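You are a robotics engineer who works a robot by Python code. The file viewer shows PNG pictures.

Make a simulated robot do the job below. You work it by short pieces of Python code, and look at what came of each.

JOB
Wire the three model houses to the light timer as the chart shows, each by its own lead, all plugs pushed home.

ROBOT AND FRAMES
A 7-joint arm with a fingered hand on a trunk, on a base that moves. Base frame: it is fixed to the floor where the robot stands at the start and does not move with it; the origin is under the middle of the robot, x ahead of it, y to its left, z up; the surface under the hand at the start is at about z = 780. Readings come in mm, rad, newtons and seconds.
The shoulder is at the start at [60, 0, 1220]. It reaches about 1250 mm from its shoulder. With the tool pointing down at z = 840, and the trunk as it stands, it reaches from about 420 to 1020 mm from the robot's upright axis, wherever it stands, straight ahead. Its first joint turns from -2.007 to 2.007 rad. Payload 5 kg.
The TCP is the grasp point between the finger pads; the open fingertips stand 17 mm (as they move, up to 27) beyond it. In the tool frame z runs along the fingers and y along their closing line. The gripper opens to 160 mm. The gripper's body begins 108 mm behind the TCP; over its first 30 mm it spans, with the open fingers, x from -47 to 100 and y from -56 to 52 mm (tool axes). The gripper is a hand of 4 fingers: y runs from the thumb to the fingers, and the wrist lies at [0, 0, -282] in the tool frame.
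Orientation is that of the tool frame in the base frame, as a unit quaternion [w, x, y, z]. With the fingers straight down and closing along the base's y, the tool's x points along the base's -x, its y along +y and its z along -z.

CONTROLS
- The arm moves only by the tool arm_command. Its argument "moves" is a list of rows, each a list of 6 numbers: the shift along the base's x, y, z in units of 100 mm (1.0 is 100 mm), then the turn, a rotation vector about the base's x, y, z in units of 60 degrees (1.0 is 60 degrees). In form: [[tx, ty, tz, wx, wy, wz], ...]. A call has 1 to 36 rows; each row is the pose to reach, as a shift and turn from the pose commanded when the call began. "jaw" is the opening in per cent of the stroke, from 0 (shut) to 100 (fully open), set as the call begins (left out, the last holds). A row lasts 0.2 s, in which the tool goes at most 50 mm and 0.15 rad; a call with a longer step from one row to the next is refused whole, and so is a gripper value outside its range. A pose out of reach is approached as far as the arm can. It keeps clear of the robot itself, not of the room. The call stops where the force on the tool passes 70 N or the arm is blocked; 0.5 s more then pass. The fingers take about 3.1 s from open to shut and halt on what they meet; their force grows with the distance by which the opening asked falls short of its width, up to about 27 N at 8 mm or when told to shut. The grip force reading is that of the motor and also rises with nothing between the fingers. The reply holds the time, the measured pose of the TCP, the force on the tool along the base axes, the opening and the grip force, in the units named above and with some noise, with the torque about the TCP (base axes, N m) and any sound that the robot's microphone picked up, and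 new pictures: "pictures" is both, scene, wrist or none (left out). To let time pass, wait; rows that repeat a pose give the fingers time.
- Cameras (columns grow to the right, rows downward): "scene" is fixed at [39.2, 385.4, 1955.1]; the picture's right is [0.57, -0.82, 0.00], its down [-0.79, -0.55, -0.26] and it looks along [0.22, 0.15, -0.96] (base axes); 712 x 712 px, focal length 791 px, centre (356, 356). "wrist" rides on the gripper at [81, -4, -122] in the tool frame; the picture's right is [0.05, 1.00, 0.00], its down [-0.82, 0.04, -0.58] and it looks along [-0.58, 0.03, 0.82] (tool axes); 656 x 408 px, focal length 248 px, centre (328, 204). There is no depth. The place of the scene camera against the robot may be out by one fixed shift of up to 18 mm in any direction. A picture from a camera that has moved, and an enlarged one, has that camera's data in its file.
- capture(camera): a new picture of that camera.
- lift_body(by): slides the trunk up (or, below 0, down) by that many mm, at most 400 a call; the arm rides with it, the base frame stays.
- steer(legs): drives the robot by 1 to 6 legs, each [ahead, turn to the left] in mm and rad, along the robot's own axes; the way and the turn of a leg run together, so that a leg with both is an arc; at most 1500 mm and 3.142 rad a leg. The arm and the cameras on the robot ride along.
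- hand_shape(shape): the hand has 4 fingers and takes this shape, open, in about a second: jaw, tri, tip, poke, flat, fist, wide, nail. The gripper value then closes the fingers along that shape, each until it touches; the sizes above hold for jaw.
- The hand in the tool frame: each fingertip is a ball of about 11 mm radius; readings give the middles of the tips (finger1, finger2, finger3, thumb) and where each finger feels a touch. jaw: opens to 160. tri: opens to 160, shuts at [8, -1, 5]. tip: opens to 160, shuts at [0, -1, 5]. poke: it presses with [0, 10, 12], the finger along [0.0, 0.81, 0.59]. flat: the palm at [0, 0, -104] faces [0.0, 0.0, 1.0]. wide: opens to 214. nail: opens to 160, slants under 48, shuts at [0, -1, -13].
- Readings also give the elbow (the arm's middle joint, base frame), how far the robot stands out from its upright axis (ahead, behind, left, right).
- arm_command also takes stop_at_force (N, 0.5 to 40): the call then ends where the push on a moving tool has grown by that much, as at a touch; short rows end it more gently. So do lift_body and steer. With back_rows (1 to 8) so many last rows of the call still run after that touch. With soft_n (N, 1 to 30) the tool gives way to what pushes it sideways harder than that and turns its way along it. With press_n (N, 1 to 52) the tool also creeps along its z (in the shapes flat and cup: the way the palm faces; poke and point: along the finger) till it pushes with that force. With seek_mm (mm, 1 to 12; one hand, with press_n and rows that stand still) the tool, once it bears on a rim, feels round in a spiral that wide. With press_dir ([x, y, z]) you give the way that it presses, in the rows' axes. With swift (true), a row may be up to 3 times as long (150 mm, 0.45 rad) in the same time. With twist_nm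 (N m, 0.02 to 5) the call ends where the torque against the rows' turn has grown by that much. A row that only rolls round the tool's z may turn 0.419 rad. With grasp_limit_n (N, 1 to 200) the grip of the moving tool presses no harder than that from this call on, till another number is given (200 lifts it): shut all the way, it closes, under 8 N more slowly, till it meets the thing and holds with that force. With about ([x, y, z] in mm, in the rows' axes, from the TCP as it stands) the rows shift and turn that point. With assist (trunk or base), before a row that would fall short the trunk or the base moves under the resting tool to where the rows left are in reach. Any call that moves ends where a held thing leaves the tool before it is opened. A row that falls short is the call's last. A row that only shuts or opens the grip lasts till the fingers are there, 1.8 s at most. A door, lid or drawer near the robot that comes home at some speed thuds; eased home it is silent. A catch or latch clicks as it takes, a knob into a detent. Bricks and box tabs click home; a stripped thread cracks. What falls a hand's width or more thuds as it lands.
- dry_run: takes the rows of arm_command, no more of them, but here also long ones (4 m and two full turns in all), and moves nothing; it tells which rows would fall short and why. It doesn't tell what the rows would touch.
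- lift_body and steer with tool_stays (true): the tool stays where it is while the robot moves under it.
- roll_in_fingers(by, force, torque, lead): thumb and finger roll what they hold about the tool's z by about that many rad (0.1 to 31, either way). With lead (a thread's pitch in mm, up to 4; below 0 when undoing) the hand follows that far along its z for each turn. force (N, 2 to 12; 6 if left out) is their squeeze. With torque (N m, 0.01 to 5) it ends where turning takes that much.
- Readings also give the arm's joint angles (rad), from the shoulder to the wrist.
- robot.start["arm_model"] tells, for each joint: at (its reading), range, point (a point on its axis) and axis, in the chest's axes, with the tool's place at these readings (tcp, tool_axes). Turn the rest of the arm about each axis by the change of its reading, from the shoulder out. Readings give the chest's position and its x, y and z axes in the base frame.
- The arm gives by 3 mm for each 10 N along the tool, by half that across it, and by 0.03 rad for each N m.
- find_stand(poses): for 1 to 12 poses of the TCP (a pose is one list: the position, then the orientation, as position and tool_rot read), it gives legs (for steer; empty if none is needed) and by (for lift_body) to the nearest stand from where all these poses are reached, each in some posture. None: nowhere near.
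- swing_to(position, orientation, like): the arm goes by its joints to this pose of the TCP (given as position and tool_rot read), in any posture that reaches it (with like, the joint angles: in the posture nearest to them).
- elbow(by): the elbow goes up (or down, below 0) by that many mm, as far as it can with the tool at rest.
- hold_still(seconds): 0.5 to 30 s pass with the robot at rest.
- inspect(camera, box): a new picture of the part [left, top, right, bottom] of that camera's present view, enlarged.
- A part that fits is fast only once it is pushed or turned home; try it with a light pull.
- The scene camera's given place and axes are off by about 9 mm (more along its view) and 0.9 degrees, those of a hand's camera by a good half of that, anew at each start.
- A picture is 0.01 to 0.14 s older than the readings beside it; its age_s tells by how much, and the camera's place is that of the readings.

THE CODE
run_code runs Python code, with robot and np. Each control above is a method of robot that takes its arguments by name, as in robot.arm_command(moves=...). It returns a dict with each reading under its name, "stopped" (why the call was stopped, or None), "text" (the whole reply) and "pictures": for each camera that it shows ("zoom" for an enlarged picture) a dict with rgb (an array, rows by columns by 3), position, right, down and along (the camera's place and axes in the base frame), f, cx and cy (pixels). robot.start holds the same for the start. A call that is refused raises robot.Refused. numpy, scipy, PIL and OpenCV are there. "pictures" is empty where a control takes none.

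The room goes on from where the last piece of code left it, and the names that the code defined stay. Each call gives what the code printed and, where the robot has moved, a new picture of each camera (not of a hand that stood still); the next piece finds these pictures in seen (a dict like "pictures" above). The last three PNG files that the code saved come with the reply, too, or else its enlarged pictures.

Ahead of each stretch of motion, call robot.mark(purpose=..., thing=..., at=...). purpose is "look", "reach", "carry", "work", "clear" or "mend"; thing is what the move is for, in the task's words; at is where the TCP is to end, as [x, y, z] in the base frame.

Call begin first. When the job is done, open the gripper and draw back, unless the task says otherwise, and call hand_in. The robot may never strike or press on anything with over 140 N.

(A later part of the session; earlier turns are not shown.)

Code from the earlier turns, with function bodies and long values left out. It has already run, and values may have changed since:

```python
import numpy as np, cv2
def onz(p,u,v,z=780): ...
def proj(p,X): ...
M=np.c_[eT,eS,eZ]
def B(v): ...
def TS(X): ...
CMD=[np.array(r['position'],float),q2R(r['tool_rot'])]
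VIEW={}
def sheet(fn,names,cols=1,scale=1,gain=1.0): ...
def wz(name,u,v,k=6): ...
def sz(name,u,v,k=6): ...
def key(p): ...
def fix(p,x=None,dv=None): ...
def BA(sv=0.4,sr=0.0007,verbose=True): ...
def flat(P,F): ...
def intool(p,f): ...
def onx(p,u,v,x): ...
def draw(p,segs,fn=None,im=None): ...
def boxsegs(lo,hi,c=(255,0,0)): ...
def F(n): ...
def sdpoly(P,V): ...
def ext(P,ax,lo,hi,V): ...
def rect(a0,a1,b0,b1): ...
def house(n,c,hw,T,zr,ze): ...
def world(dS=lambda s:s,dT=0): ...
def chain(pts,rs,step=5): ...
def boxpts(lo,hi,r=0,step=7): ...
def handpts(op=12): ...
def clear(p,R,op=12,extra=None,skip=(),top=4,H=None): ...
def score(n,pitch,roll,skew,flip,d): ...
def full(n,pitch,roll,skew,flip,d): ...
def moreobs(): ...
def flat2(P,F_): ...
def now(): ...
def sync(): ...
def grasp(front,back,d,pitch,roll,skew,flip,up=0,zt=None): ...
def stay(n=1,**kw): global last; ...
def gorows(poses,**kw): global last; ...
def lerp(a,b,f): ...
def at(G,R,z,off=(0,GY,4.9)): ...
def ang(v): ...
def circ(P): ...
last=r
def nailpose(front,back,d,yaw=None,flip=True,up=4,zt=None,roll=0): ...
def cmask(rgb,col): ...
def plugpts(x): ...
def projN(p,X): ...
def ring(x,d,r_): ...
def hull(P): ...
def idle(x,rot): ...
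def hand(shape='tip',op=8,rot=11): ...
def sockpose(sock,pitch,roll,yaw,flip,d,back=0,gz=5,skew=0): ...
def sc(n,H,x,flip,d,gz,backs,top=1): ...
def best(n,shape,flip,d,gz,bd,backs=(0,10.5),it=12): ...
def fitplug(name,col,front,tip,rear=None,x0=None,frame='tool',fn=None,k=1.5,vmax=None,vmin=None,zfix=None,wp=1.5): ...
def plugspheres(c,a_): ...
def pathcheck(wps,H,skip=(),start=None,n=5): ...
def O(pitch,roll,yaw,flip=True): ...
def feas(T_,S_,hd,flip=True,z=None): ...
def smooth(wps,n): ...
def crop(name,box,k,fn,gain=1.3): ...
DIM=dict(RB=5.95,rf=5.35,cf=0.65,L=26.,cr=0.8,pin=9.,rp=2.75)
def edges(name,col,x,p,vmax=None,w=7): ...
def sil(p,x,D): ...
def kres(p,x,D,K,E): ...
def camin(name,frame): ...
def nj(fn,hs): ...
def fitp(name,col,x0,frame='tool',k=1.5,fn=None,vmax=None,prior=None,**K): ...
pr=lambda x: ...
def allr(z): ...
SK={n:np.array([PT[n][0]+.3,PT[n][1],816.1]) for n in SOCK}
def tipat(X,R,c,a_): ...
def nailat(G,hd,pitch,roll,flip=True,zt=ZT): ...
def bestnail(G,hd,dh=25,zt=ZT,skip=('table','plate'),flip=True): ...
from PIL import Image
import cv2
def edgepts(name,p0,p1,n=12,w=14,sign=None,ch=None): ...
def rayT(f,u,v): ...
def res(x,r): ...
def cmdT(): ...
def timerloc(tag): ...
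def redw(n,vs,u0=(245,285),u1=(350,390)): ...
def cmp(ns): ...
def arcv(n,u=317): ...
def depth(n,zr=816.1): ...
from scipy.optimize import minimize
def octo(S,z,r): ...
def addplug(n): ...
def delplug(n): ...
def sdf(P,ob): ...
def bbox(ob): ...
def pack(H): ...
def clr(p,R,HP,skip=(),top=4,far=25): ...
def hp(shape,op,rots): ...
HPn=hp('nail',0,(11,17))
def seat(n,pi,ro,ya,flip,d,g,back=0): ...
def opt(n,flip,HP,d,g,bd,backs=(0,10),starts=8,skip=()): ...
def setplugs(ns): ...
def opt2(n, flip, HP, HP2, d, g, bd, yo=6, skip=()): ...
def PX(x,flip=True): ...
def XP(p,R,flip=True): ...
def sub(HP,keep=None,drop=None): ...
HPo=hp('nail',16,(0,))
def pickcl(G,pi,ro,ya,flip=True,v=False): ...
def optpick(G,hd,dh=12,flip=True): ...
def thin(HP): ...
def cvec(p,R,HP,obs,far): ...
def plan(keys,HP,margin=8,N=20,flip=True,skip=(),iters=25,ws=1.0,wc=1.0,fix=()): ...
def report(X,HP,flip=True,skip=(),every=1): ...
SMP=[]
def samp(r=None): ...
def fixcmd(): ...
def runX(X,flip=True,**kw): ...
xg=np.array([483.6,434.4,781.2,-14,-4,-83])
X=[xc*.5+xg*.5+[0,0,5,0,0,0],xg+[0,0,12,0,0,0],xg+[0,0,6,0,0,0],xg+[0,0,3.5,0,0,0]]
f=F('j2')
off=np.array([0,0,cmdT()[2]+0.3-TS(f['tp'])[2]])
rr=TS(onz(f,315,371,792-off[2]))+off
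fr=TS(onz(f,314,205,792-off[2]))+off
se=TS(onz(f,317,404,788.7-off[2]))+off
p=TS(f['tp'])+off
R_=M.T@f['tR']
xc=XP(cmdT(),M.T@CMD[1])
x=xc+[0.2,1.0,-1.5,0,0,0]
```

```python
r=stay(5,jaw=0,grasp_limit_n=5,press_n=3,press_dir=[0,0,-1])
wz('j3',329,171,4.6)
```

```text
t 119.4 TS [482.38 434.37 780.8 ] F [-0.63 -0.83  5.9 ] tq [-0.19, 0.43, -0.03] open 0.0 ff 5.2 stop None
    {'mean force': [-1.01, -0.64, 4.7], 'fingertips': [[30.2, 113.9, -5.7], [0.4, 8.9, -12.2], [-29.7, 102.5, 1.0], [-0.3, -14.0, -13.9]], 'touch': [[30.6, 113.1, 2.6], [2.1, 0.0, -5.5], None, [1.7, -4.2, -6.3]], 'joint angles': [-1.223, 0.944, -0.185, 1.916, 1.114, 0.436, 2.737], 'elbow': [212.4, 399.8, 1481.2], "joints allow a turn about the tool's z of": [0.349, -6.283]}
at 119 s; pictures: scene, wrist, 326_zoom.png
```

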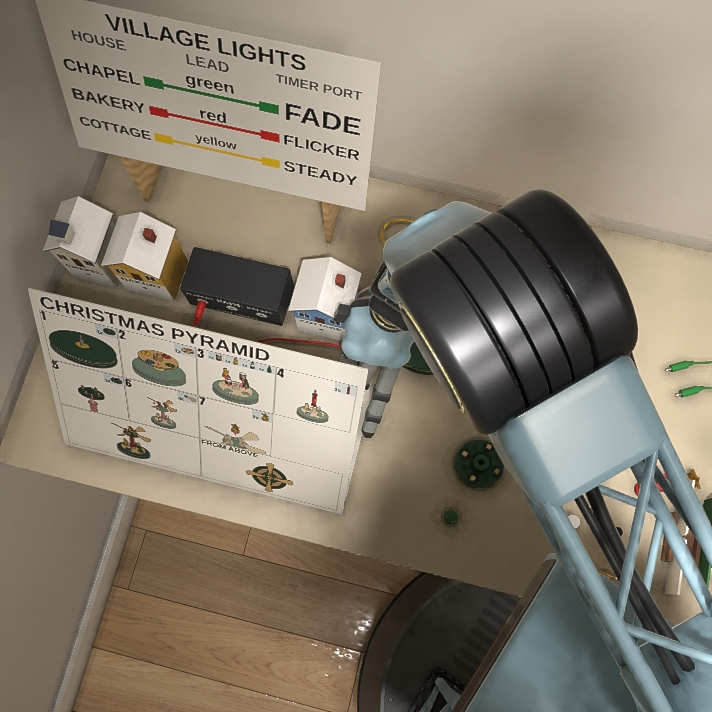

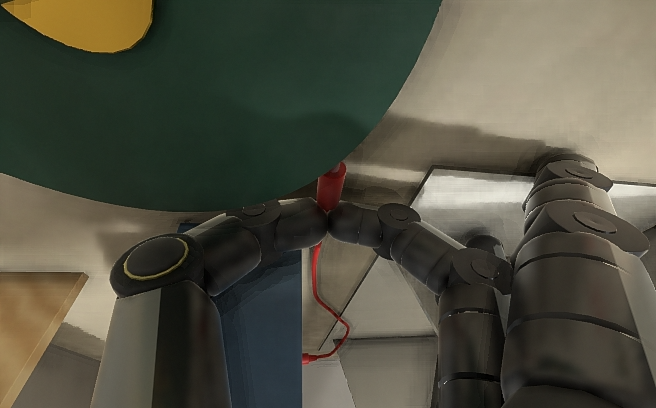

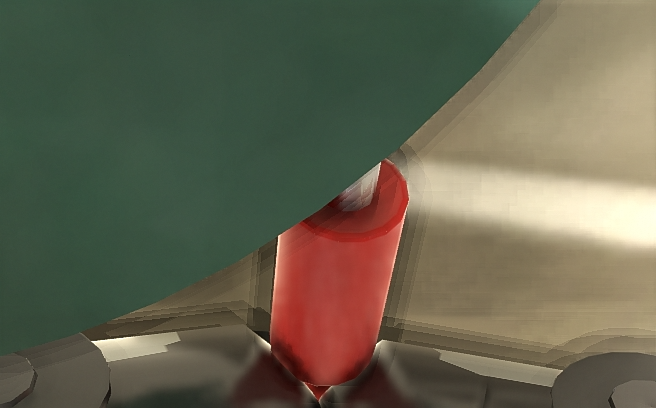

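```python
robot.mark(purpose='carry',thing='second red plug to the bakery',at=list(B([460,770,813])))
xc=XP(cmdT(),M.T@CMD[1]); print(xc)
r=runX([xc+[-0.5*i,-0.3*i,8*i,0,0,0] for i in (1,2,3,4)])
SMP.clear(); samp(); fixcmd()
wz('j4',329,171,4.6); sheet('o.png',['j4'],scale=1.5,gain=1.3)
```

```text
[483.22 434.59 780.8  -13.9   -3.48 -83.28]
t 120.8 TS [481.74 434.08 812.3 ] F [ 0.8   0.13 -0.8 ] tq [-0.01, 0.01, 0.0] open 0.0 ff 2.7 stop None
    {'fingertips': [[29.3, 109.1, -2.4], [0.4, 8.9, -12.2], [-30.5, 110.3, -2.8], [-0.3, -14.0, -13.9]], 'touch': [None, [1.5, -0.8, -5.2], None, [2.0, -4.0, -4.6]], 'joint angles': [-1.244, 0.885, -0.208, 1.95, 1.089, 0.449, 2.763], 'elbow': [200.8, 385.8, 1505.3], "joints allow a turn about the tool's z of": [0.349, -6.283]}
n 2 last [-1.1  1.8  0.9 -0.1  0.4 -0. ] [ 0.5  0.7 -0.5 -0.1  0.1 -0.1] mean [-0.26  1.25  0.2  -0.1   0.27 -0.04]
cmd [480.95 434.64 813.   -13.83  -3.76 -83.33]
at 121 s; pictures: scene, wrist, o.png
```

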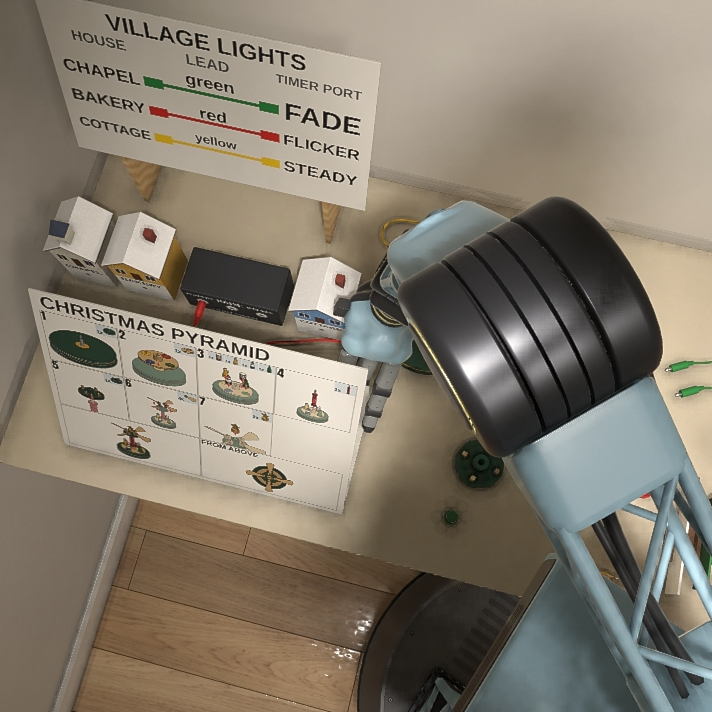

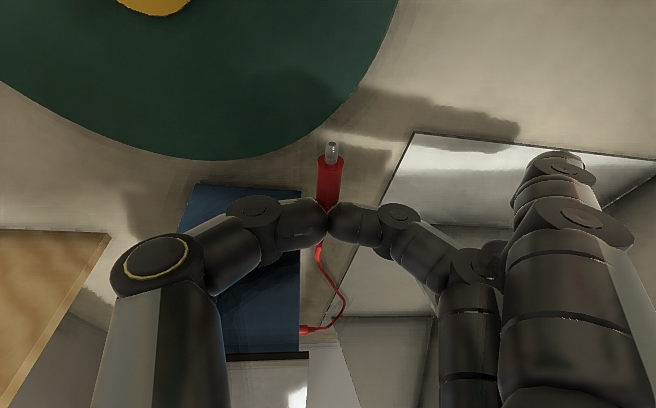

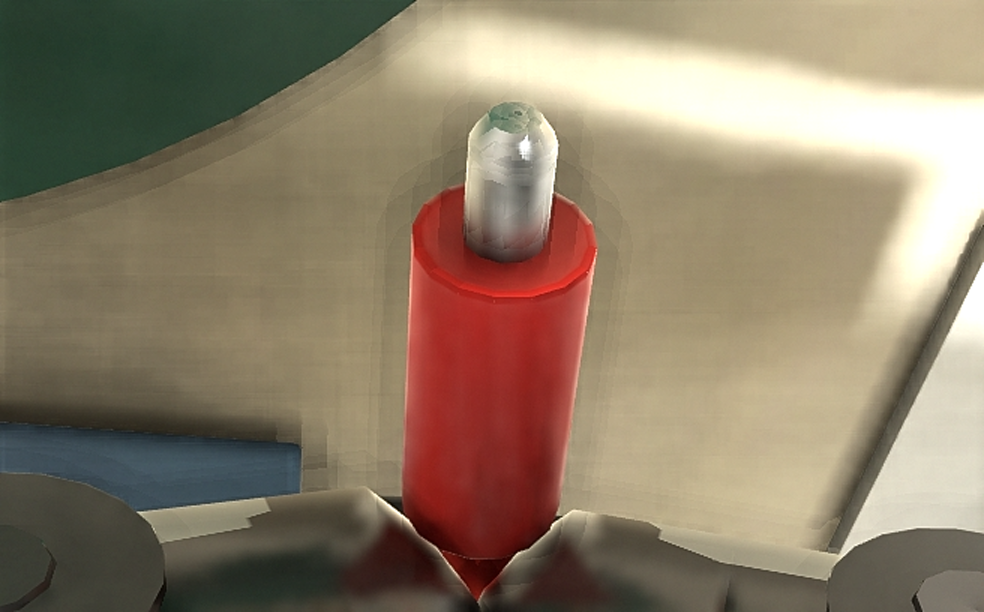

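```python
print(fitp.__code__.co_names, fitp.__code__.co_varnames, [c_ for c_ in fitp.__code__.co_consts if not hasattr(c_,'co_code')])
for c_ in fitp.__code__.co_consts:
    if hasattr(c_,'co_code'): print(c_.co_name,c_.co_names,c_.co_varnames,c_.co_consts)
try:
    c,a_,xx=fitp('j4','r',[34,-2,-10,0,-0.2],fn='o.png',base=(506,262),rim=(502,300),tip=(515,116),rear=(482,559))
    print(c,a_,xx)
except Exception as e:
    import traceback; traceback.print_exc()
```

```text
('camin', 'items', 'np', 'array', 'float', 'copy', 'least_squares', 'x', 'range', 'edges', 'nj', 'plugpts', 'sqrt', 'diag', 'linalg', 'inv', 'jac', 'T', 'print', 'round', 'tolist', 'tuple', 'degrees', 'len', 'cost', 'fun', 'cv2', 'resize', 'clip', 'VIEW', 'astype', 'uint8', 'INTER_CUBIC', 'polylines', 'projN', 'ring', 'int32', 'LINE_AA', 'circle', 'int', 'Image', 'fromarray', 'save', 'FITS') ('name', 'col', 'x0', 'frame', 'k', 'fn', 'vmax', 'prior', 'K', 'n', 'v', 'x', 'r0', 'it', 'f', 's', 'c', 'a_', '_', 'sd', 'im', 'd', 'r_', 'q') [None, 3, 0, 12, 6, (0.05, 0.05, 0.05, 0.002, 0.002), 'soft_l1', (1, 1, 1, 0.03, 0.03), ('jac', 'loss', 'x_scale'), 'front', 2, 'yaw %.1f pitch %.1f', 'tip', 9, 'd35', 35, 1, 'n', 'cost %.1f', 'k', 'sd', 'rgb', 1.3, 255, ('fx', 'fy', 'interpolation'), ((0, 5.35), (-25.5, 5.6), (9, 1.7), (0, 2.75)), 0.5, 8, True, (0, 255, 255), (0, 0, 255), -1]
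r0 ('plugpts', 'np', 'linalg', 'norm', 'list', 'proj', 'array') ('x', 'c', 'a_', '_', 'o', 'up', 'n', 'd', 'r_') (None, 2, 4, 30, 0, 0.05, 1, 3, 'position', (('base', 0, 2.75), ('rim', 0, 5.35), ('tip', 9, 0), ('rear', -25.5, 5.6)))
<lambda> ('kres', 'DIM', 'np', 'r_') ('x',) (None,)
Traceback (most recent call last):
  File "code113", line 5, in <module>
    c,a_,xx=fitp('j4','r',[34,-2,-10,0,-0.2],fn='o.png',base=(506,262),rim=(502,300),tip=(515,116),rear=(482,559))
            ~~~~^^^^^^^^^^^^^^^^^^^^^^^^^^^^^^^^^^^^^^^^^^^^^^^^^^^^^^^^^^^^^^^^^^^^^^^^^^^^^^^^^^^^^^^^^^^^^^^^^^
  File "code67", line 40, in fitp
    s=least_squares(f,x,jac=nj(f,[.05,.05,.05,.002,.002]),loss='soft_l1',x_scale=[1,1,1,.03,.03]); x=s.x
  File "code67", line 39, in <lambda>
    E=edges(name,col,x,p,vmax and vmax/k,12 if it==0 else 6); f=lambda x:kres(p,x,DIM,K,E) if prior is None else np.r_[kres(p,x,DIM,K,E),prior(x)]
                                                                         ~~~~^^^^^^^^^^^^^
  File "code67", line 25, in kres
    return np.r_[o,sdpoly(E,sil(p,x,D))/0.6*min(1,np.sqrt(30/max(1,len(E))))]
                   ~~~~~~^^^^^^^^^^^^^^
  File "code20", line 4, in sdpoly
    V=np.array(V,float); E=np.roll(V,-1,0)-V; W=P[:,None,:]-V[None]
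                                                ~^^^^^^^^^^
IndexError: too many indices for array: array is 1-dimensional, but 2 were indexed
at 121 s; pictures: none, as the robot has not moved
```

```python
c,a_,xx=fitp('j4','red',[34,-2,-10,0,-0.2],fn='o.png',base=(506,262),rim=(502,297),tip=(515,116),rear=(482,559))
print(c,a_,xx,DIM)
```

```text
j4 front [34.16, -2.2, -10.09] yaw 1.0 pitch -12.8 tip [42.94, -2.05, -12.08] d35 [0.0, -2.8, -2.3] n 116 cost 38.7 k [-0.47  1.06  0.25  2.01  0.1 ] sd [0.13, 0.03, 0.29] [0.13 0.37]
[ 34.16  -2.2  -10.09] [ 0.98  0.02 -0.22] [ 34.16  -2.2  -10.09   0.02  -0.22] {'RB': np.float64(5.984948752752745), 'rf': np.float64(5.967995824642115), 'cf': 0.65, 'L': np.float64(26.086451133806307), 'cr': 0.8, 'pin': np.float64(9.15031198833518), 'rp': np.float64(2.6509050501151035)}
at 121 s; pictures: o.png
```

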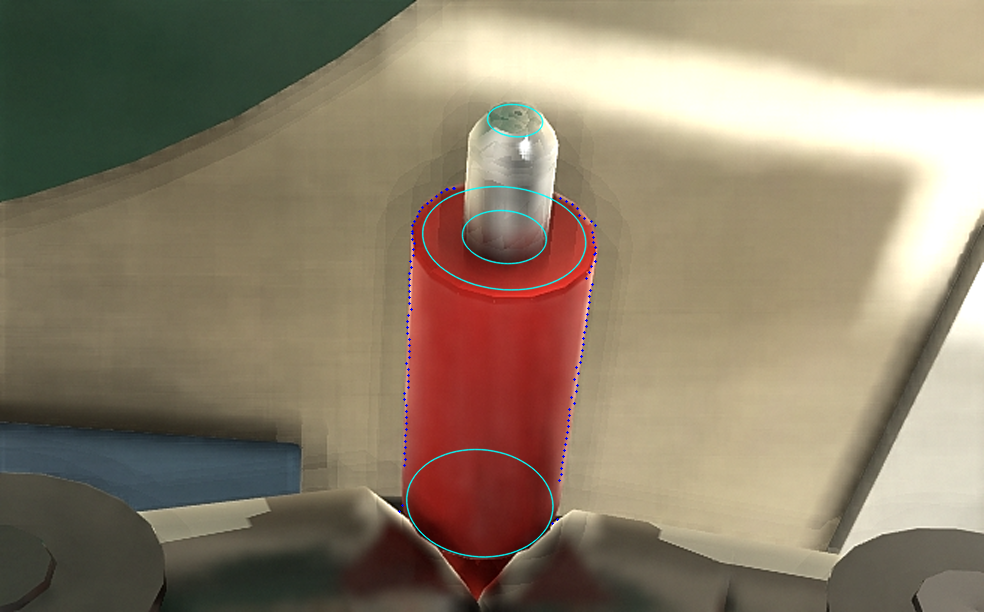

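```python
def withplug(HP,c,a_):
    P=np.array(plugspheres(c,a_)); return np.vstack([HP[0],P]),np.r_[HP[1],['plug']*len(P)]
HPh=withplug(hp('nail',0,(8,17)),c,a_)
def tipX(tip,pi,ro,ya,flip=True,cc=None,aa=None):
    cc=c if cc is None else cc; aa=a_ if aa is None else aa
    R_=O(pi,ro,ya,flip); return np.r_[np.array(tip,float)-R_@(cc+9.15*aa),pi,ro,ya]
xa=tipX([495.2,654,838],-11,-4,-7); print(xa,clr(*PX(xa),HPh,top=5), np.degrees(PX(xa)[1]@a_))
piv=np.array([5.,-2.5,-3]); Pv=PX(xa)[0]+PX(xa)[1]@piv
for pi in (-7,-2,2,4,5):
    R_=O(pi,-4,-7); print(pi,(Pv-R_@piv).round(1),clr(Pv-R_@piv,R_,hp('nail',0,(8,17)),top=3))
xc=XP(cmdT(),M.T@CMD[1])
xa0=xa+[-6,0,0,0,0,0]
X2=plan([xc,[440,415,835,-13,-6,-60],[420,440,850,-12,-10,-30],[435,520,868,-8,-15,-10],[442,600,860,-8,-12,-6],xa0],HPh,margin=10,N=22)
report(X2,HPh)
```

```text
Traceback (most recent call last):
  File "code116", line 3, in <module>
    HPh=withplug(hp('nail',0,(8,17)),c,a_)
  File "code116", line 2, in withplug
    P=np.array(plugspheres(c,a_)); return np.vstack([HP[0],P]),np.r_[HP[1],['plug']*len(P)]
                                          ~~~~~~~~~^^^^^^^^^^^
ValueError: all the input array dimensions except for the concatenation axis must match exactly, but along dimension 1, the array at index 0 has size 4 and the array at index 1 has size 1
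at 121 s; pictures: none, as the robot has not moved
```

```python
def withplug(HP,c,a_):
    P=np.array([np.r_[c+s*a_,r_] for s,r_ in [(6.5,2.7),(3,2.7),(-3,6),(-8,6),(-14,6),(-21,6)]]); return np.vstack([HP[0],P]),np.r_[HP[1],['plug']*len(P)]
HPh=withplug(hp('nail',0,(8,17)),c,a_)
def tipX(tip,pi,ro,ya,flip=True,cc=None,aa=None):
    cc=c if cc is None else cc; aa=a_ if aa is None else aa
    R_=O(pi,ro,ya,flip); return np.r_[np.array(tip,float)-R_@(cc+9.15*aa),pi,ro,ya]
xa=tipX([495.2,654,838],-11,-4,-7); print(xa,clr(*PX(xa),hp('nail',0,(8,17)),top=5), np.degrees(PX(xa)[1]@a_))
piv=np.array([5.,-2.5,-3]); Pv=PX(xa)[0]+PX(xa)[1]@piv
for pi in (-7,-2,2,4,5):
    R_=O(pi,-4,-7); print(pi,(Pv-R_@piv).round(1),clr(Pv-R_@piv,R_,hp('nail',0,(8,17)),top=3))
xc=XP(cmdT(),M.T@CMD[1])
xa0=xa+[-6,0,0,0,0,0]
X2=plan([xc,[440,415,835,-13,-6,-60],[420,440,850,-12,-10,-30],[435,520,868,-8,-15,-10],[442,600,860,-8,-12,-6],xa0],HPh,margin=10,N=22)
report(X2,HPh)
```

```text
[450.65 657.15 834.48 -11.    -4.    -7.  ] [(7.51, 'th', 'bakroof'), (9.34, 'f1', 'timer'), (12.48, 'th', 'bak'), (16.7, 'th', 's_flicker'), (17.58, 'th', 'p_flicker')] [56.74 -7.78  1.84]
-7 [450.8 657.1 834.1] [(10.65, 'f1', 'timer'), (10.93, 'th', 'bakroof'), (15.75, 'th', 'bak')]
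-2 [451.  657.  833.7] [(12.17, 'f1', 'timer'), (15.29, 'th', 'bakroof'), (16.35, 'th', 's_flicker')]
2 [451.2 657.  833.3] [(9.55, 'link6', 'placard'), (13.61, 'f1', 'timer'), (16.14, 'th', 's_flicker')]
4 [451.3 657.  833.1] [(2.43, 'link6', 'placard'), (14.32, 'f1', 'timer'), (16.03, 'th', 's_flicker')]
5 [451.4 657.  833.1] [(-0.45, 'link6', 'placard'), (14.32, 'f1', 'timer'), (15.97, 'th', 's_flicker')]
0 [481.0, 434.6, 813.0, -13.8, -3.8, -83.3] [(7.95, 'palm', 'chim1'), (8.29, 'plug', 'disc')] mid 10.39
1 [473.0, 428.9, 827.2, -14.7, -3.3, -79.1] [(9.69, 'th', 'cotroof'), (11.94, 'th', 'cot')] mid 9.85
2 [465.2, 423.8, 841.1, -15.6, -3.0, -74.7] [(10.9, 'th', 'cotroof'), (14.24, 'th', 'cot')] mid 10.96
3 [458.0, 420.2, 854.5, -16.4, -2.7, -70.2] [(10.84, 'th', 'cotroof'), (14.98, 'th', 'cot')] mid 9.79
4 [451.5, 418.8, 866.9, -17.1, -2.6, -65.3] [(9.1, 'th', 'cotroof'), (14.86, 'th', 'cot')] mid 7.78
5 [446.0, 420.2, 878.0, -17.6, -2.7, -60.1] [(8.64, 'th', 'cotroof'), (13.55, 'f3', 'placard')] mid 9.56
6 [441.8, 425.0, 887.5, -18.0, -3.1, -54.5] [(11.16, 'palm', 'placard'), (11.79, 'th', 'cotroof')] mid 10.55
7 [438.8, 432.6, 895.5, -18.3, -3.7, -48.7] [(10.06, 'palm', 'placard'), (13.47, 'th', 'cotroof')] mid 10.08
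8 [436.8, 442.5, 902.1, -18.5, -4.5, -42.7] [(9.26, 'f3', 'placard'), (12.14, 'th', 'cotroof')] mid 8.77
9 [435.7, 454.3, 907.3, -18.5, -5.4, -36.8] [(8.62, 'f3', 'placard'), (9.55, 'th', 'cotroof')] mid 9.42
10 [435.6, 467.7, 911.0, -18.4, -6.5, -31.0] [(10.32, 'f3', 'placard'), (15.41, 'th', 'cotroof')] mid 11.58
11 [436.1, 482.4, 913.4, -18.2, -7.5, -25.4] [(13.34, 'f3', 'placard'), (17.64, 'plug', 'cotroof')] mid 13.9
12 [437.2, 498.1, 914.4, -18.0, -8.5, -20.2] [(11.72, 'plug', 'cotroof'), (19.75, 'f3', 'placard')] mid 10.48
13 [438.6, 514.4, 913.9, -17.6, -9.4, -15.5] [(9.31, 'plug', 'cotroof'), (23.14, 'palm', 'placard')] mid 9.61
14 [440.4, 531.3, 912.0, -17.1, -10.2, -11.3] [(12.4, 'plug', 'cotroof'), (20.76, 'f3', 'rib1')] mid 16.04
15 [442.0, 548.3, 908.4, -16.5, -10.7, -8.0] [(15.21, 'f3', 'rib1'), (20.26, 'plug', 'cotroof')] mid 11.31
16 [443.1, 565.3, 903.0, -15.9, -10.9, -5.5] [(8.87, 'f3', 'rib1'), (12.6, 'f1', 'cotroof')] mid 7.61
17 [443.1, 582.0, 895.5, -15.1, -10.6, -4.2] [(8.49, 'f3', 'rib1'), (9.11, 'f1', 'cotroof')] mid 8.54
18 [442.3, 598.0, 886.0, -14.3, -9.9, -3.9] [(9.09, 'f1', 'cotroof'), (9.75, 'f3', 'rib1')] mid 9.74
19 [441.6, 613.3, 874.7, -13.5, -8.7, -4.2] [(10.4, 'f1', 'cotroof'), (15.07, 'f3', 'rib1')] mid 10.95
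20 [441.5, 628.2, 862.1, -12.6, -7.3, -4.9] [(11.54, 'f1', 'cotroof'), (15.39, 'plug', 'timer')] mid 10.77
21 [442.3, 642.7, 848.5, -11.8, -5.7, -5.9] [(8.19, 'plug', 'timer'), (14.81, 'f1', 'cotroof')] mid 7.03
22 [444.7, 657.2, 834.5, -11.0, -4.0, -7.0] [(5.92, 'plug', 'timer'), (13.37, 'th', 'bakroof')] mid 7.03
at 121 s; pictures: none, as the robot has not moved
```

```python
r=runX(X2[1:21])
samp()
wz('j5',329,171,4.6); sheet('o.png',['j5'],scale=1.5,gain=1.3)
```

```text
t 125.2 TS [440.51 627.   860.4 ] F [ 1.03 -0.39 -0.3 ] tq [-0.04, 0.01, -0.03] open 0.0 ff 3.0 stop None
    {'fingertips': [[30.0, 110.3, -4.2], [0.4, 8.9, -12.2], [-30.2, 110.6, -3.3], [0.1, -13.4, -14.1]], 'touch': [None, [2.5, 0.4, -5.2], None, [2.4, -3.7, -4.9]], 'joint angles': [-1.461, 1.072, -0.197, 1.286, 0.353, 1.051, 2.436], 'elbow': [118.4, 454.3, 1421.6], "joints allow a turn about the tool's z of": [0.873, -6.283]}
n 4 last [ 0.2  0.7 -1.7 -0.5  0.2  0.2] [-1.  -1.2 -1.7 -0.3  0.2  0.2] mean [-0.2  -0.13 -0.84 -0.19  0.09  0.1 ]
at 125 s; pictures: scene, wrist, o.png
```

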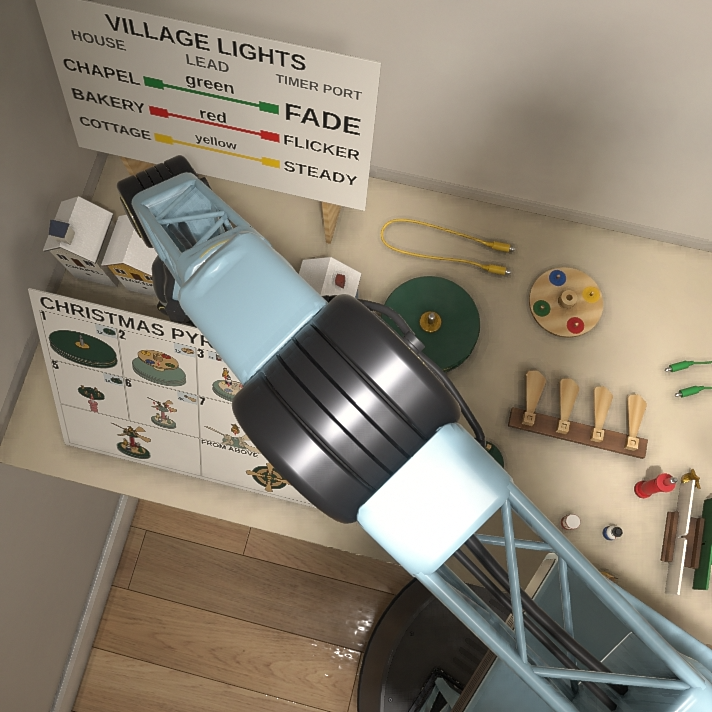

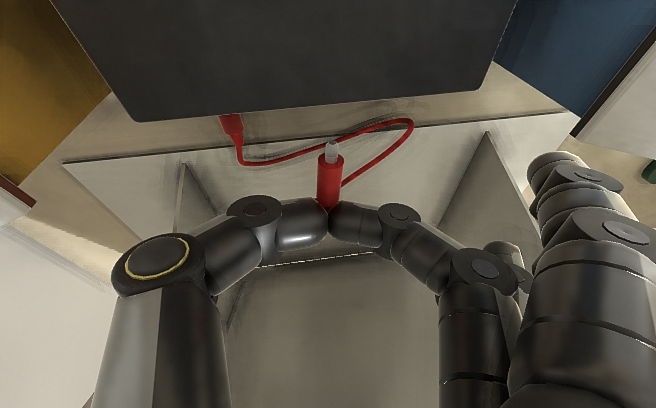

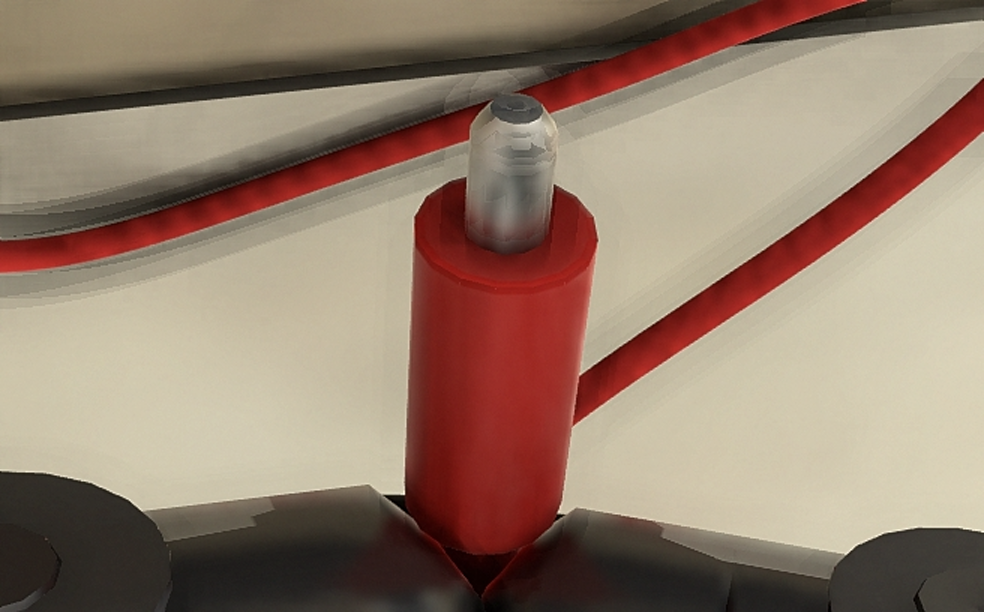

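```python
c,a_,xx=fitp('j5','red',xx,fn='o.png',base=(507,253),rim=(502,285),tip=(516,108),rear=(482,554))
fixcmd()
xa=tipX([495.2,654,837],-11,-4,-7); print(xa)
X=[X2[21],xa+[-7,-3,3,0,0,0],xa+[-4,0,0,0,0,0],xa+[-2.5,0,0,0,0,0],xa+[-1.2,0,0,0,0,0],xa+[0,0,0,0,0,0],xa+[1.2,0,0,0,0,0],xa+[1.2,0,0,0,0,0],xa+[1.2,0,0,0,0,0]]
r=runX(X)
print(TS(r['mean force'])-TS([0,0,0]))
```

```text
j5 front [34.83, -2.13, -10.14] yaw 0.7 pitch -12.1 tip [43.63, -2.02, -12.03] d35 [0.6, -2.5, -2.8] n 108 cost 11.6 k [-0.13 -0.77  0.35 -0.56 -0.66] sd [0.1, 0.02, 0.23] [0.11 0.32]
cmd [441.29 628.05 861.22 -12.71  -7.51  -4.78]
[449.99 657.28 833.67 -11.    -4.    -7.  ]
t 127.4 TS [450.14 656.93 833.  ] F [-2.33  0.35  0.3 ] tq [0.0, 0.0, -0.03] open 0.0 ff 5.3 stop None
    {'mean force': [-1.84, -0.47, -0.04], 'fingertips': [[30.2, 107.8, -3.0], [0.1, 6.7, -11.0], [-30.0, 108.8, -3.1], [0.1, -13.4, -14.1]], 'touch': [None, [1.6, 0.7, -5.1], None, [1.3, -3.0, -3.7]], 'joint angles': [-1.461, 1.117, -0.187, 1.246, 0.382, 0.965, 2.452], 'elbow': [118.4, 463.4, 1401.3], "joints allow a turn about the tool's z of": [0.698, -6.283]}
[-1.89  0.21 -0.04]
at 127 s; pictures: scene, wrist, o.png
```

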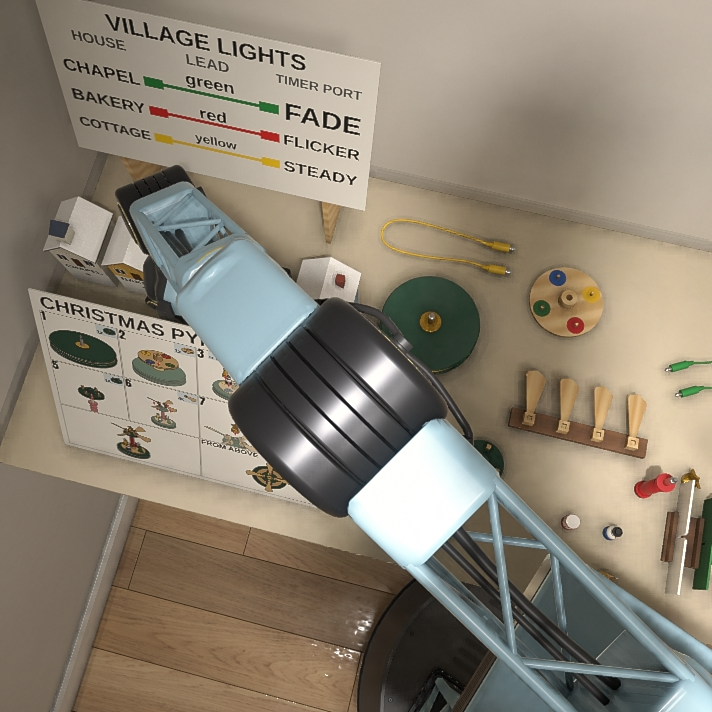

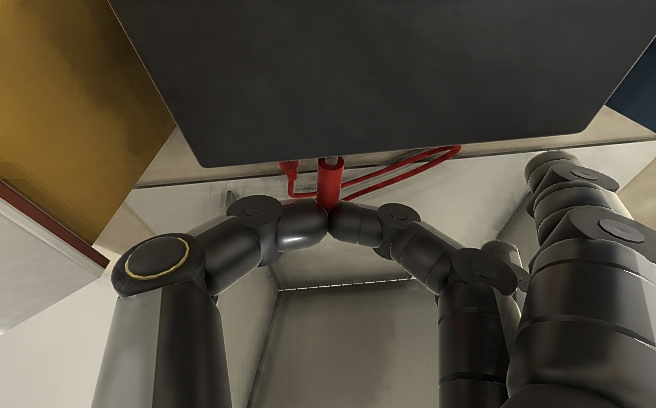

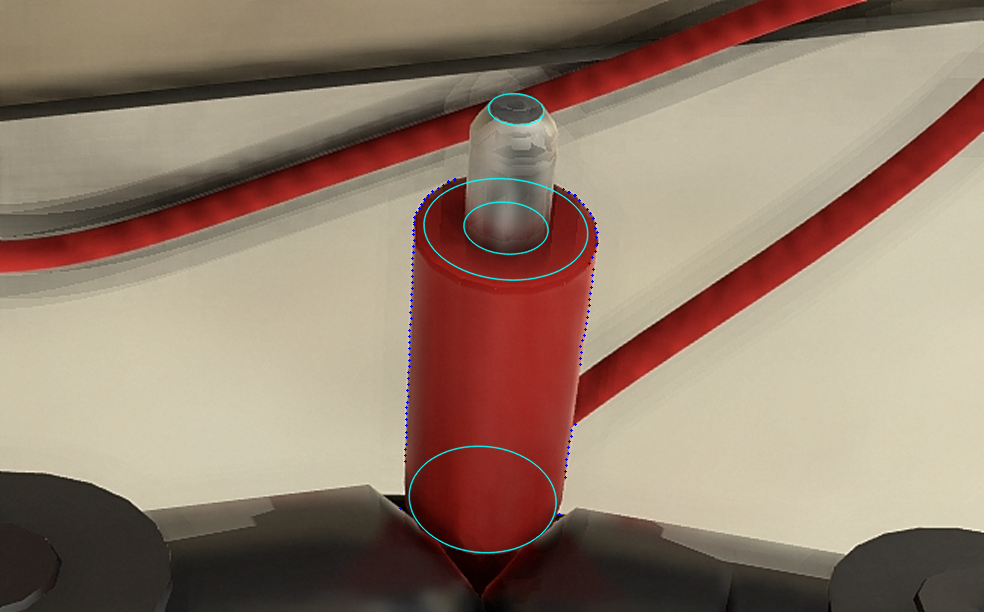

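```python
xc=XP(cmdT(),M.T@CMD[1]); p,R_=PX(xc); Pv=p+R_@piv
X=[]
for t in np.linspace(0,1,8)[1:]:
    pi=-11+14*t; R_=O(pi,-4,-7); X.append(np.r_[Pv-R_@piv+[0.5*min(1,3*t),0,1.8*t],pi,-4,-7])
r=runX(X)
wz('j6',329,171,4.6); sheet('o.png',['j6'],scale=1.5,gain=1.3)
```

```text
t 129.4 TS [452.6 657.5 836.3] F [-0.09  0.04  0.4 ] tq [-0.03, 0.04, 0.05] open 0.0 ff 2.8 stop None
    {'fingertips': [[29.4, 109.1, -3.3], [0.1, 6.7, -11.0], [-30.0, 108.8, -3.1], [0.1, -13.4, -14.1]], 'touch': [None, [2.6, -0.4, -4.3], None, [2.7, -3.6, -3.7]], 'joint angles': [-1.62, 1.084, -0.318, 1.347, 0.293, 0.805, 2.574], 'elbow': [50.4, 459.3, 1419.1], "joints allow a turn about the tool's z of": [0.524, -6.283]}
at 129 s; pictures: scene, wrist, o.png
```

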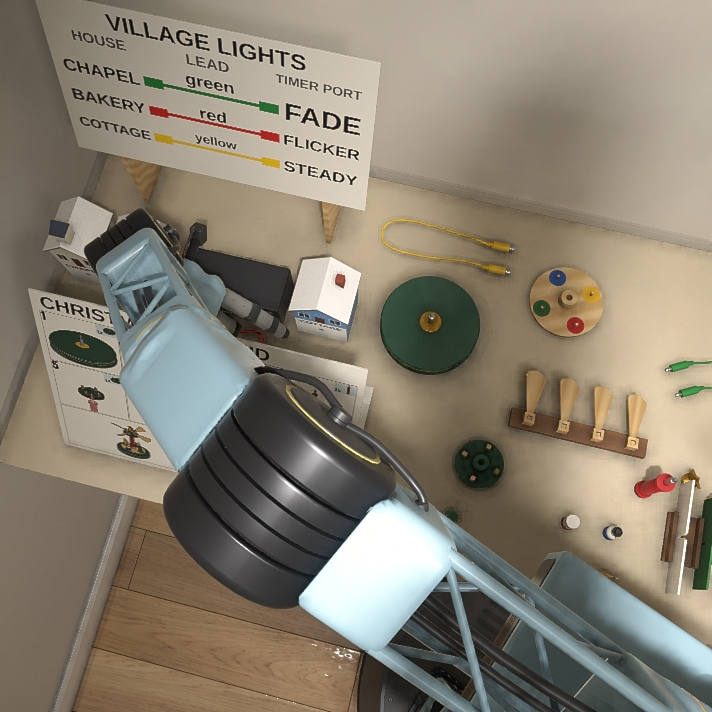

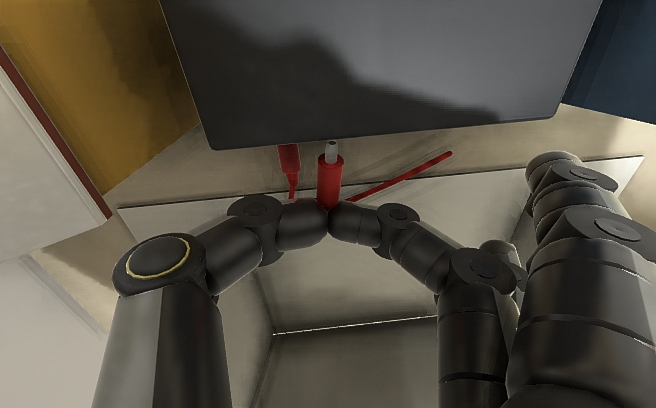

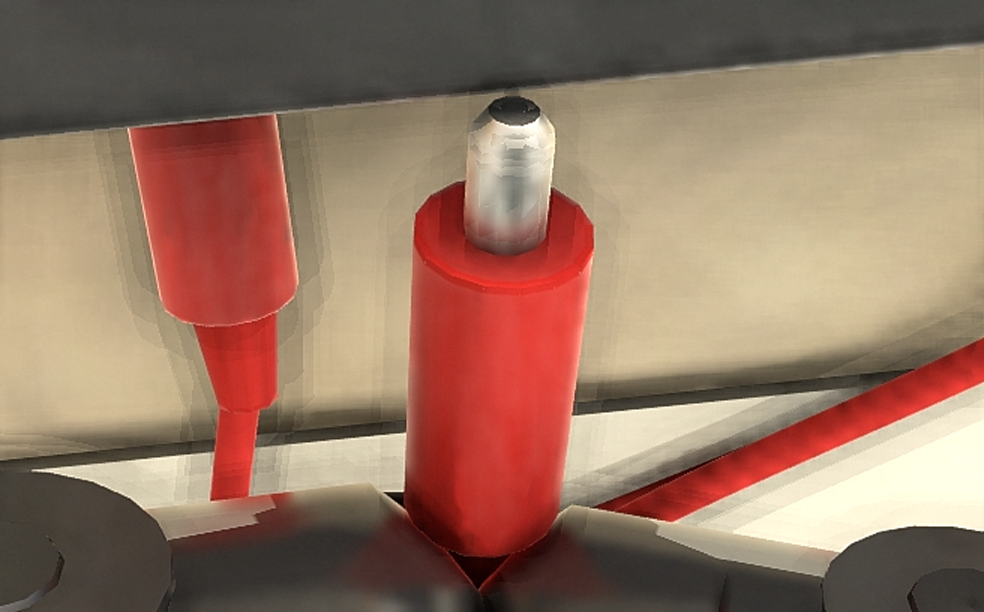

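```python
c,a_,xx=fitp('j6','red',xx,fn='o.png',base=(505,255),rim=(502,285),tip=(514,110),rear=(482,556))
HPq=hp('nail',0,(9,13))
def optentry(n,depth,HP,bd,flip=True,cc=None,aa=None,pen=0.0):
    def f_(x):
        X=tipX(SK[n]+[depth,0,0],*x,flip,cc,aa); p,R_=PX(X,flip); ax=R_@(a_ if aa is None else aa)
        return -min(6,clr(p,R_,HP,top=1)[0][0])+pen*np.degrees(np.arccos(ax[0]))
    rng=np.random.default_rng(0); lo=np.array([b[0] for b in bd],float);hi=np.array([b[1] for b in bd],float)
    X=lo+(hi-lo)*rng.random((100,3)); v=[f_(x) for x in X]; bestv=None
    for i in np.argsort(v)[:3]:
        s=minimize(f_,X[i],method='Nelder-Mead',bounds=bd,options=dict(maxfev=120,xatol=.1,fatol=.05))
        if bestv is None or s.fun<bestv.fun: bestv=s
    X=tipX(SK[n]+[depth,0,0],*bestv.x,flip,cc,aa); p,R_=PX(X,flip)
    return X.round(1),np.degrees(R_@(a_ if aa is None else aa))[1:].round(1),clr(p,R_,HP,top=5)
for dp in (0,2):
    for bd in ([(-15,8),(-30,25),(-12,8)],[(-15,8),(0,25),(-12,8)],[(-15,8),(-30,-15),(-12,8)]):
        print(dp,*optentry('bakery',dp,HPq,bd))
```

```text
j6 front [33.91, -2.19, -8.5] yaw 0.6 pitch -10.8 tip [42.75, -2.09, -10.19] d35 [-0.5, -2.6, -1.9] n 116 cost 13.9 k [ 0.86 -0.34 -0.03 -0.28  0.26] sd [0.1, 0.02, 0.23] [0.1 0.3]
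0 [453.5 763.  802.2   8.  -23.3  -1.6] [ 5.3 17.2] [(3.51, 'f1', 'timer'), (3.51, 'palm', 'chaproof'), (4.83, 'f1', 'bakroof'), (5.23, 'f3', 'rib2'), (5.47, 'wrist', 'wall')]
0 [451.7 777.2 809.8  -5.3   5.2 -11.3] [-12.3   5.4] [(-10.51, 'f1', 's_flicker'), (-10.51, 'palm', 'bakroof'), (-8.17, 'f1', 'p_flicker'), (-6.58, 'cam', 'chim2'), (5.05, 'f1', 'table')]
0 [453.5 762.9 802.2   8.  -23.6  -1.6] [ 5.3 17.2] [(3.5, 'palm', 'chaproof'), (3.53, 'f1', 'timer'), (4.1, 'wrist', 'wall'), (4.76, 'f1', 'bakroof'), (5.27, 'f3', 'rib2')]
2 [455.5 763.  802.2   8.  -23.3  -1.6] [ 5.3 17.2] [(1.52, 'f1', 'timer'), (1.52, 'palm', 'chaproof'), (2.88, 'f1', 'bakroof'), (4.97, 'palm', 'chap'), (5.41, 'wrist', 'wall')]
2 [453.6 777.1 810.   -5.6   5.1 -11.3] [-12.2   5.1] [(-10.59, 'palm', 'bakroof'), (-10.54, 'f1', 's_flicker'), (-10.11, 'f1', 'p_flicker'), (-7.66, 'cam', 'chim2'), (5.28, 'f1', 'table')]
2 [455.5 762.8 802.2   8.  -23.9  -1.6] [ 5.4 17.2] [(1.49, 'f1', 'timer'), (1.52, 'palm', 'chaproof'), (2.71, 'f1', 'bakroof'), (3.05, 'wrist', 'wall'), (4.97, 'palm', 'chap')]
at 129 s; pictures: o.png
```

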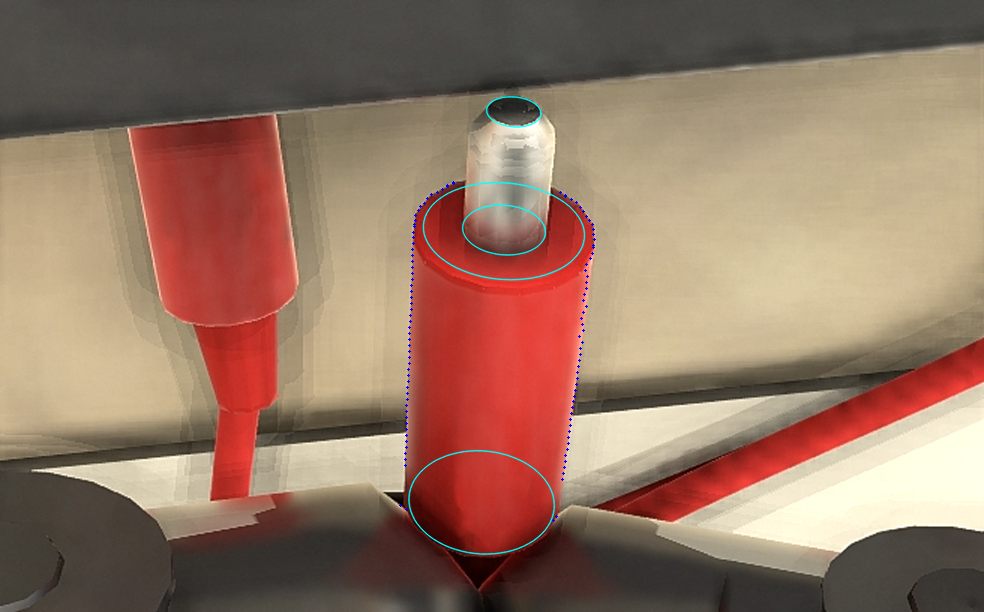

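```python
gn2=(0,-2.3,-2.5)
for ro in (-8,-11,-14,-17,-20,-22,-24):
    row=[]
    for pi in (0,3,6,9,12,16):
        best_=max(((clr(*seat('bakery',pi,ro,ya,True,34.2,gn2),HPn,top=1)[0],ya) for ya in (-10,-7,-4,-1,2)),key=lambda t:t[0][0])
        row.append('%5.1f %s/%s y%d'%(best_[0][0],best_[0][1][:4],best_[0][2][:5],best_[1]))
    print(ro,' | '.join(row))
```

```text
-8  -6.3 f1/p_fli y-10 |  -5.3 f1/p_fli y-10 |  -4.3 f1/p_fli y-10 |  -3.3 f1/p_fli y-10 |  -7.2 wris/placa y-10 | -13.5 wris/placa y2
-11  -3.6 f1/p_fli y-7 |  -2.1 f1/p_fli y-10 |  -1.1 f1/p_fli y-10 |  -0.9 link/placa y-10 |  -7.7 wris/placa y-10 | -15.4 wris/placa y2
-14  -6.4 palm/chapr y-10 |  -5.4 palm/chapr y-10 |  -4.9 palm/chapr y-10 |  -4.2 palm/chapr y-7 |  -4.9 wris/placa y-10 | -12.5 wris/placa y-10
-17 -11.7 palm/chapr y-10 |  -9.8 f1/timer y2 |  -6.9 palm/chapr y-1 |  -5.3 palm/chapr y-4 |  -3.6 palm/chapr y-7 |  -5.6 wris/placa y-10
-20 -14.2 palm/chapr y2 | -10.5 f1/bakro y2 |  -7.0 palm/chapr y-1 |  -5.5 f1/timer y-1 |  -1.2 link/placa y-4 |  -0.7 palm/chapr y-10
-22 -14.0 palm/chapr y2 | -10.5 f1/bakro y2 |  -7.0 palm/chapr y-1 |  -5.5 f1/timer y-1 |  -0.9 f1/timer y-4 |   2.5 f3/rib2 y-7
-24 -14.1 palm/chapr y2 | -10.5 f1/bakro y2 |  -7.1 palm/chapr y-1 |  -5.2 f1/timer y-1 |  -3.0 wris/wall y-4 |  -2.4 wris/wall y-4
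at 129 s; pictures: none, as the robot has not moved
```

```python
for n in ('fade','steady'):
    print(n,*optentry(n,2,HPq,[(-15,5),(-25,15),(-12,8)],pen=0.5))
print(*optentry('bakery',2,HPq,[(0,15),(-26,-15),(-12,8)],pen=0.3))
print(last['elbow'],TS(np.array(last['elbow'])))
```

```text
fade [453.7 637.6 811.8  -8.1   6.4  -8.2] [-9.   2.6] [(3.3, 'th', 'p_flicker'), (3.31, 'f1', 'timer'), (3.56, 'f1', 'table'), (3.97, 'th', 's_flicker'), (7.7, 'f3', 'plate')]
steady [454.  591.1 809.5  -3.  -21.7 -11.9] [-9.4  7.5] [(2.73, 'th', 'p_flicker'), (2.74, 'f1', 'cotroof'), (2.76, 'f3', 'rib1'), (5.66, 'th', 's_flicker'), (7.08, 'th', 'timer')]
[456.  763.4 800.6  10.3 -23.   -3. ] [ 4.7 19.2] [(3.43, 'f1', 'timer'), (3.47, 'palm', 'chaproof'), (3.56, 'f3', 'rib2'), (3.82, 'wrist', 'placard'), (5.53, 'wrist', 'wall')]
[50.4, 459.3, 1419.1] [ 209.86  411.65 1419.1 ]
at 129 s; pictures: none, as the robot has not moved
```

```python
sz('k_w',135,270,4); sz('k_wall',60,250,4)
def drawH(name,p,R_,HP,fn,extra=()):
    f=F(name); im=np.clip(VIEW[name]['rgb'].astype(float)*1.2,0,255).astype(np.uint8).copy()
    A,N=HP; P=np.array([B(q) for q in A[:,:3]@R_.T+p])
    for q,r_,n in list(zip(P,A[:,3],N))+[(B(q),r_,'x') for q,r_ in extra]:
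        if n in ('wrist','x','link6','cam','blk'):
            u,v=proj(f,q); rr=f['f']*r_/((q-f['position'])@f['along'])
            cv2.circle(im,(int(u),int(v)),max(1,int(rr)),(255,0,0) if n!='x' else (0,160,0),1)
    return im
p,R_=now(); W=p+R_@[0,0,-282]; El=TS(np.array(last['elbow'])); u=(El-W)/np.linalg.norm(El-W); print(W,u,np.linalg.norm(El-W))
im=drawH('k_w',p,R_,HPq,'',extra=[(W+u*t,45) for t in (60,120,180)])
Image.fromarray(np.hstack([im,VIEW['k_w']['rgb']])).save('o.png')
```

```text
[ 440.04  679.73 1117.65] [-0.5  -0.58  0.65] 464.458763690764
at 129 s; pictures: o.png
```

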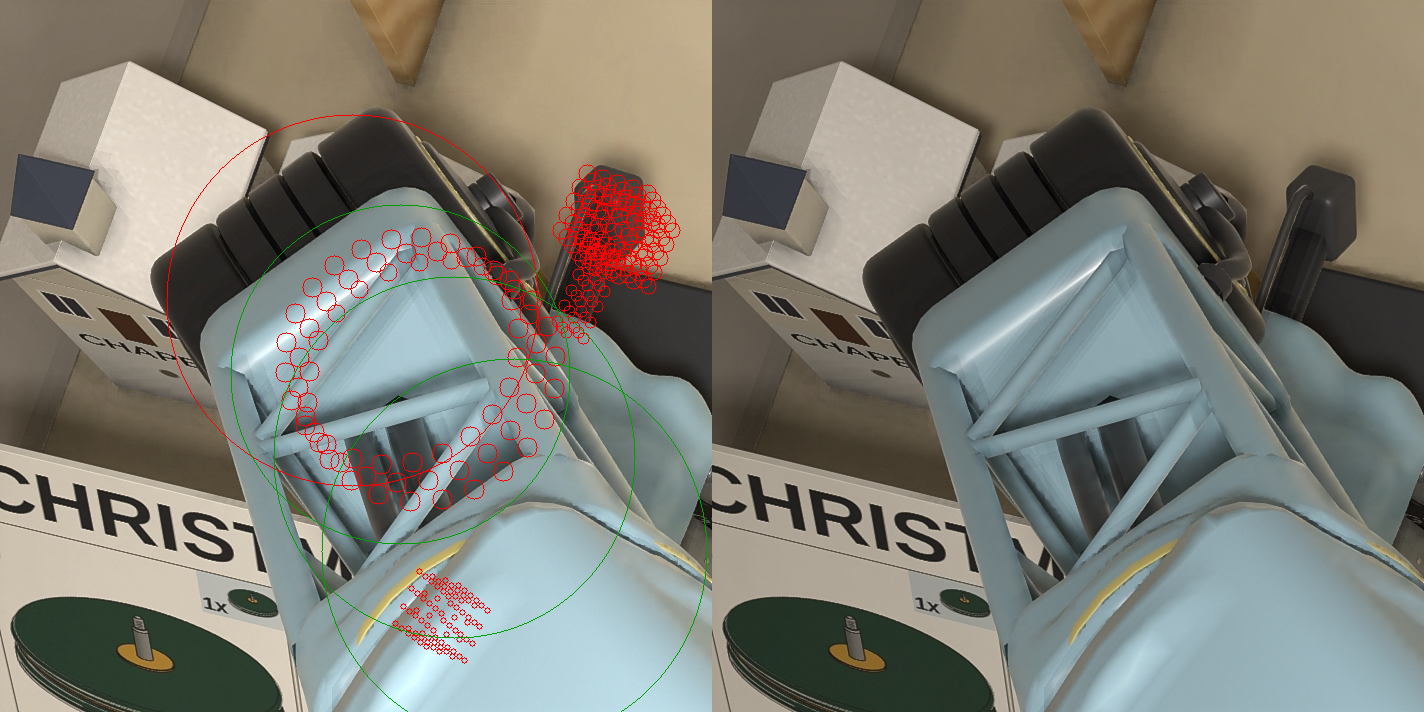

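```python
def drum(j7,r=45,h=42,e=5):
    a=np.radians(72.6)-(j7+1.267); ax=np.array([np.cos(a),np.sin(a),0]); b=np.array([-np.sin(a),np.cos(a),0]); z=np.array([0,0,1.])
    return np.array([np.r_[np.array([0,0,-282])+ax*s+(r-e)*(b*np.cos(t)+z*np.sin(t)),e] for s in np.linspace(-h+e,h-e,5) for t in np.arange(0,2*np.pi,np.pi/10)])
def withdrum(HP,j7):
    A,N=sub(HP,drop=['wrist']); D=drum(j7); return np.vstack([A,D]),np.r_[N,['wrist']*len(D)]
HPq=withdrum(hp('nail',0,(9,13)),2.55)
samp(); fixcmd()
xc=XP(cmdT(),M.T@CMD[1])
xe=tipX(SK['fade']+[0,0.3,-0.6],-8,5.5,-8)
X=[xc+[-5,-3,-2,-2,1,0],xc*.5+xe*.5+[-6,-3,0,0,0,0],xc*.2+xe*.8+[-6,-2,0,0,0,0],xe+[-4.5,0,0,0,0,0]]
HPh=withplug(HPq,c,a_)
report(np.array([xc]+X),HPh)
robot.mark(purpose='mend',thing='level the red plug in the grip',at=list(B(xe[:3])))
r=runX(X+[X[-1]]); samp()
```

```text
n 6 last [-1.   1.1  2.5 -0.   0.2  0.1] [0.3 0.4 2.1 0.  0.3 0.2] mean [-0.12  0.26  0.76 -0.01  0.08  0.04]
cmd [452.2  657.36 834.97   2.92  -4.02  -6.96]
0 [452.2, 657.4, 835.0, 2.9, -4.0, -7.0] [(0.49, 'plug', 'timer'), (7.93, 'link6', 'placard')] mid 2.81
1 [447.2, 654.4, 833.0, 0.9, -3.0, -7.0] [(5.14, 'plug', 'timer'), (9.52, 'link6', 'placard')] mid 5.53
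2 [445.9, 644.5, 823.1, -2.5, 0.7, -7.5] [(5.95, 'plug', 'timer'), (11.84, 'th', 's_flicker')] mid 5.85
3 [445.8, 639.6, 815.9, -5.8, 3.6, -7.8] [(5.77, 'plug', 'timer'), (6.56, 'th', 's_flicker')] mid 4.66
4 [447.2, 637.7, 811.2, -8.0, 5.5, -8.0] [(2.94, 'th', 's_flicker'), (4.21, 'plug', 'timer')] mid 4.66
t 130.9 TS [446.39 636.86 811.6 ] F [ 0.25  0.65 -0.2 ] tq [0.02, 0.02, 0.01] open 0.0 ff 2.8 stop None
    {'fingertips': [[29.4, 109.1, -3.3], [0.1, 6.7, -11.0], [-30.0, 108.8, -3.1], [0.1, -13.4, -14.1]], 'touch': [None, [2.4, -0.3, -4.6], None, [2.4, -4.5, -3.9]], 'joint angles': [-1.408, 1.04, -0.108, 1.478, 0.436, 0.644, 2.344], 'elbow': [137.2, 447.9, 1436.2], "joints allow a turn about the tool's z of": [1.047, -6.283]}
n 8 last [-0.8  0.1  0.9 -0.2 -0.3  0. ] [-0.8 -0.8  0.4 -0.  -0.2 -0. ] mean [-0.2  -0.09  0.17 -0.03 -0.05  0.  ]
at 131 s; pictures: scene, wrist
```

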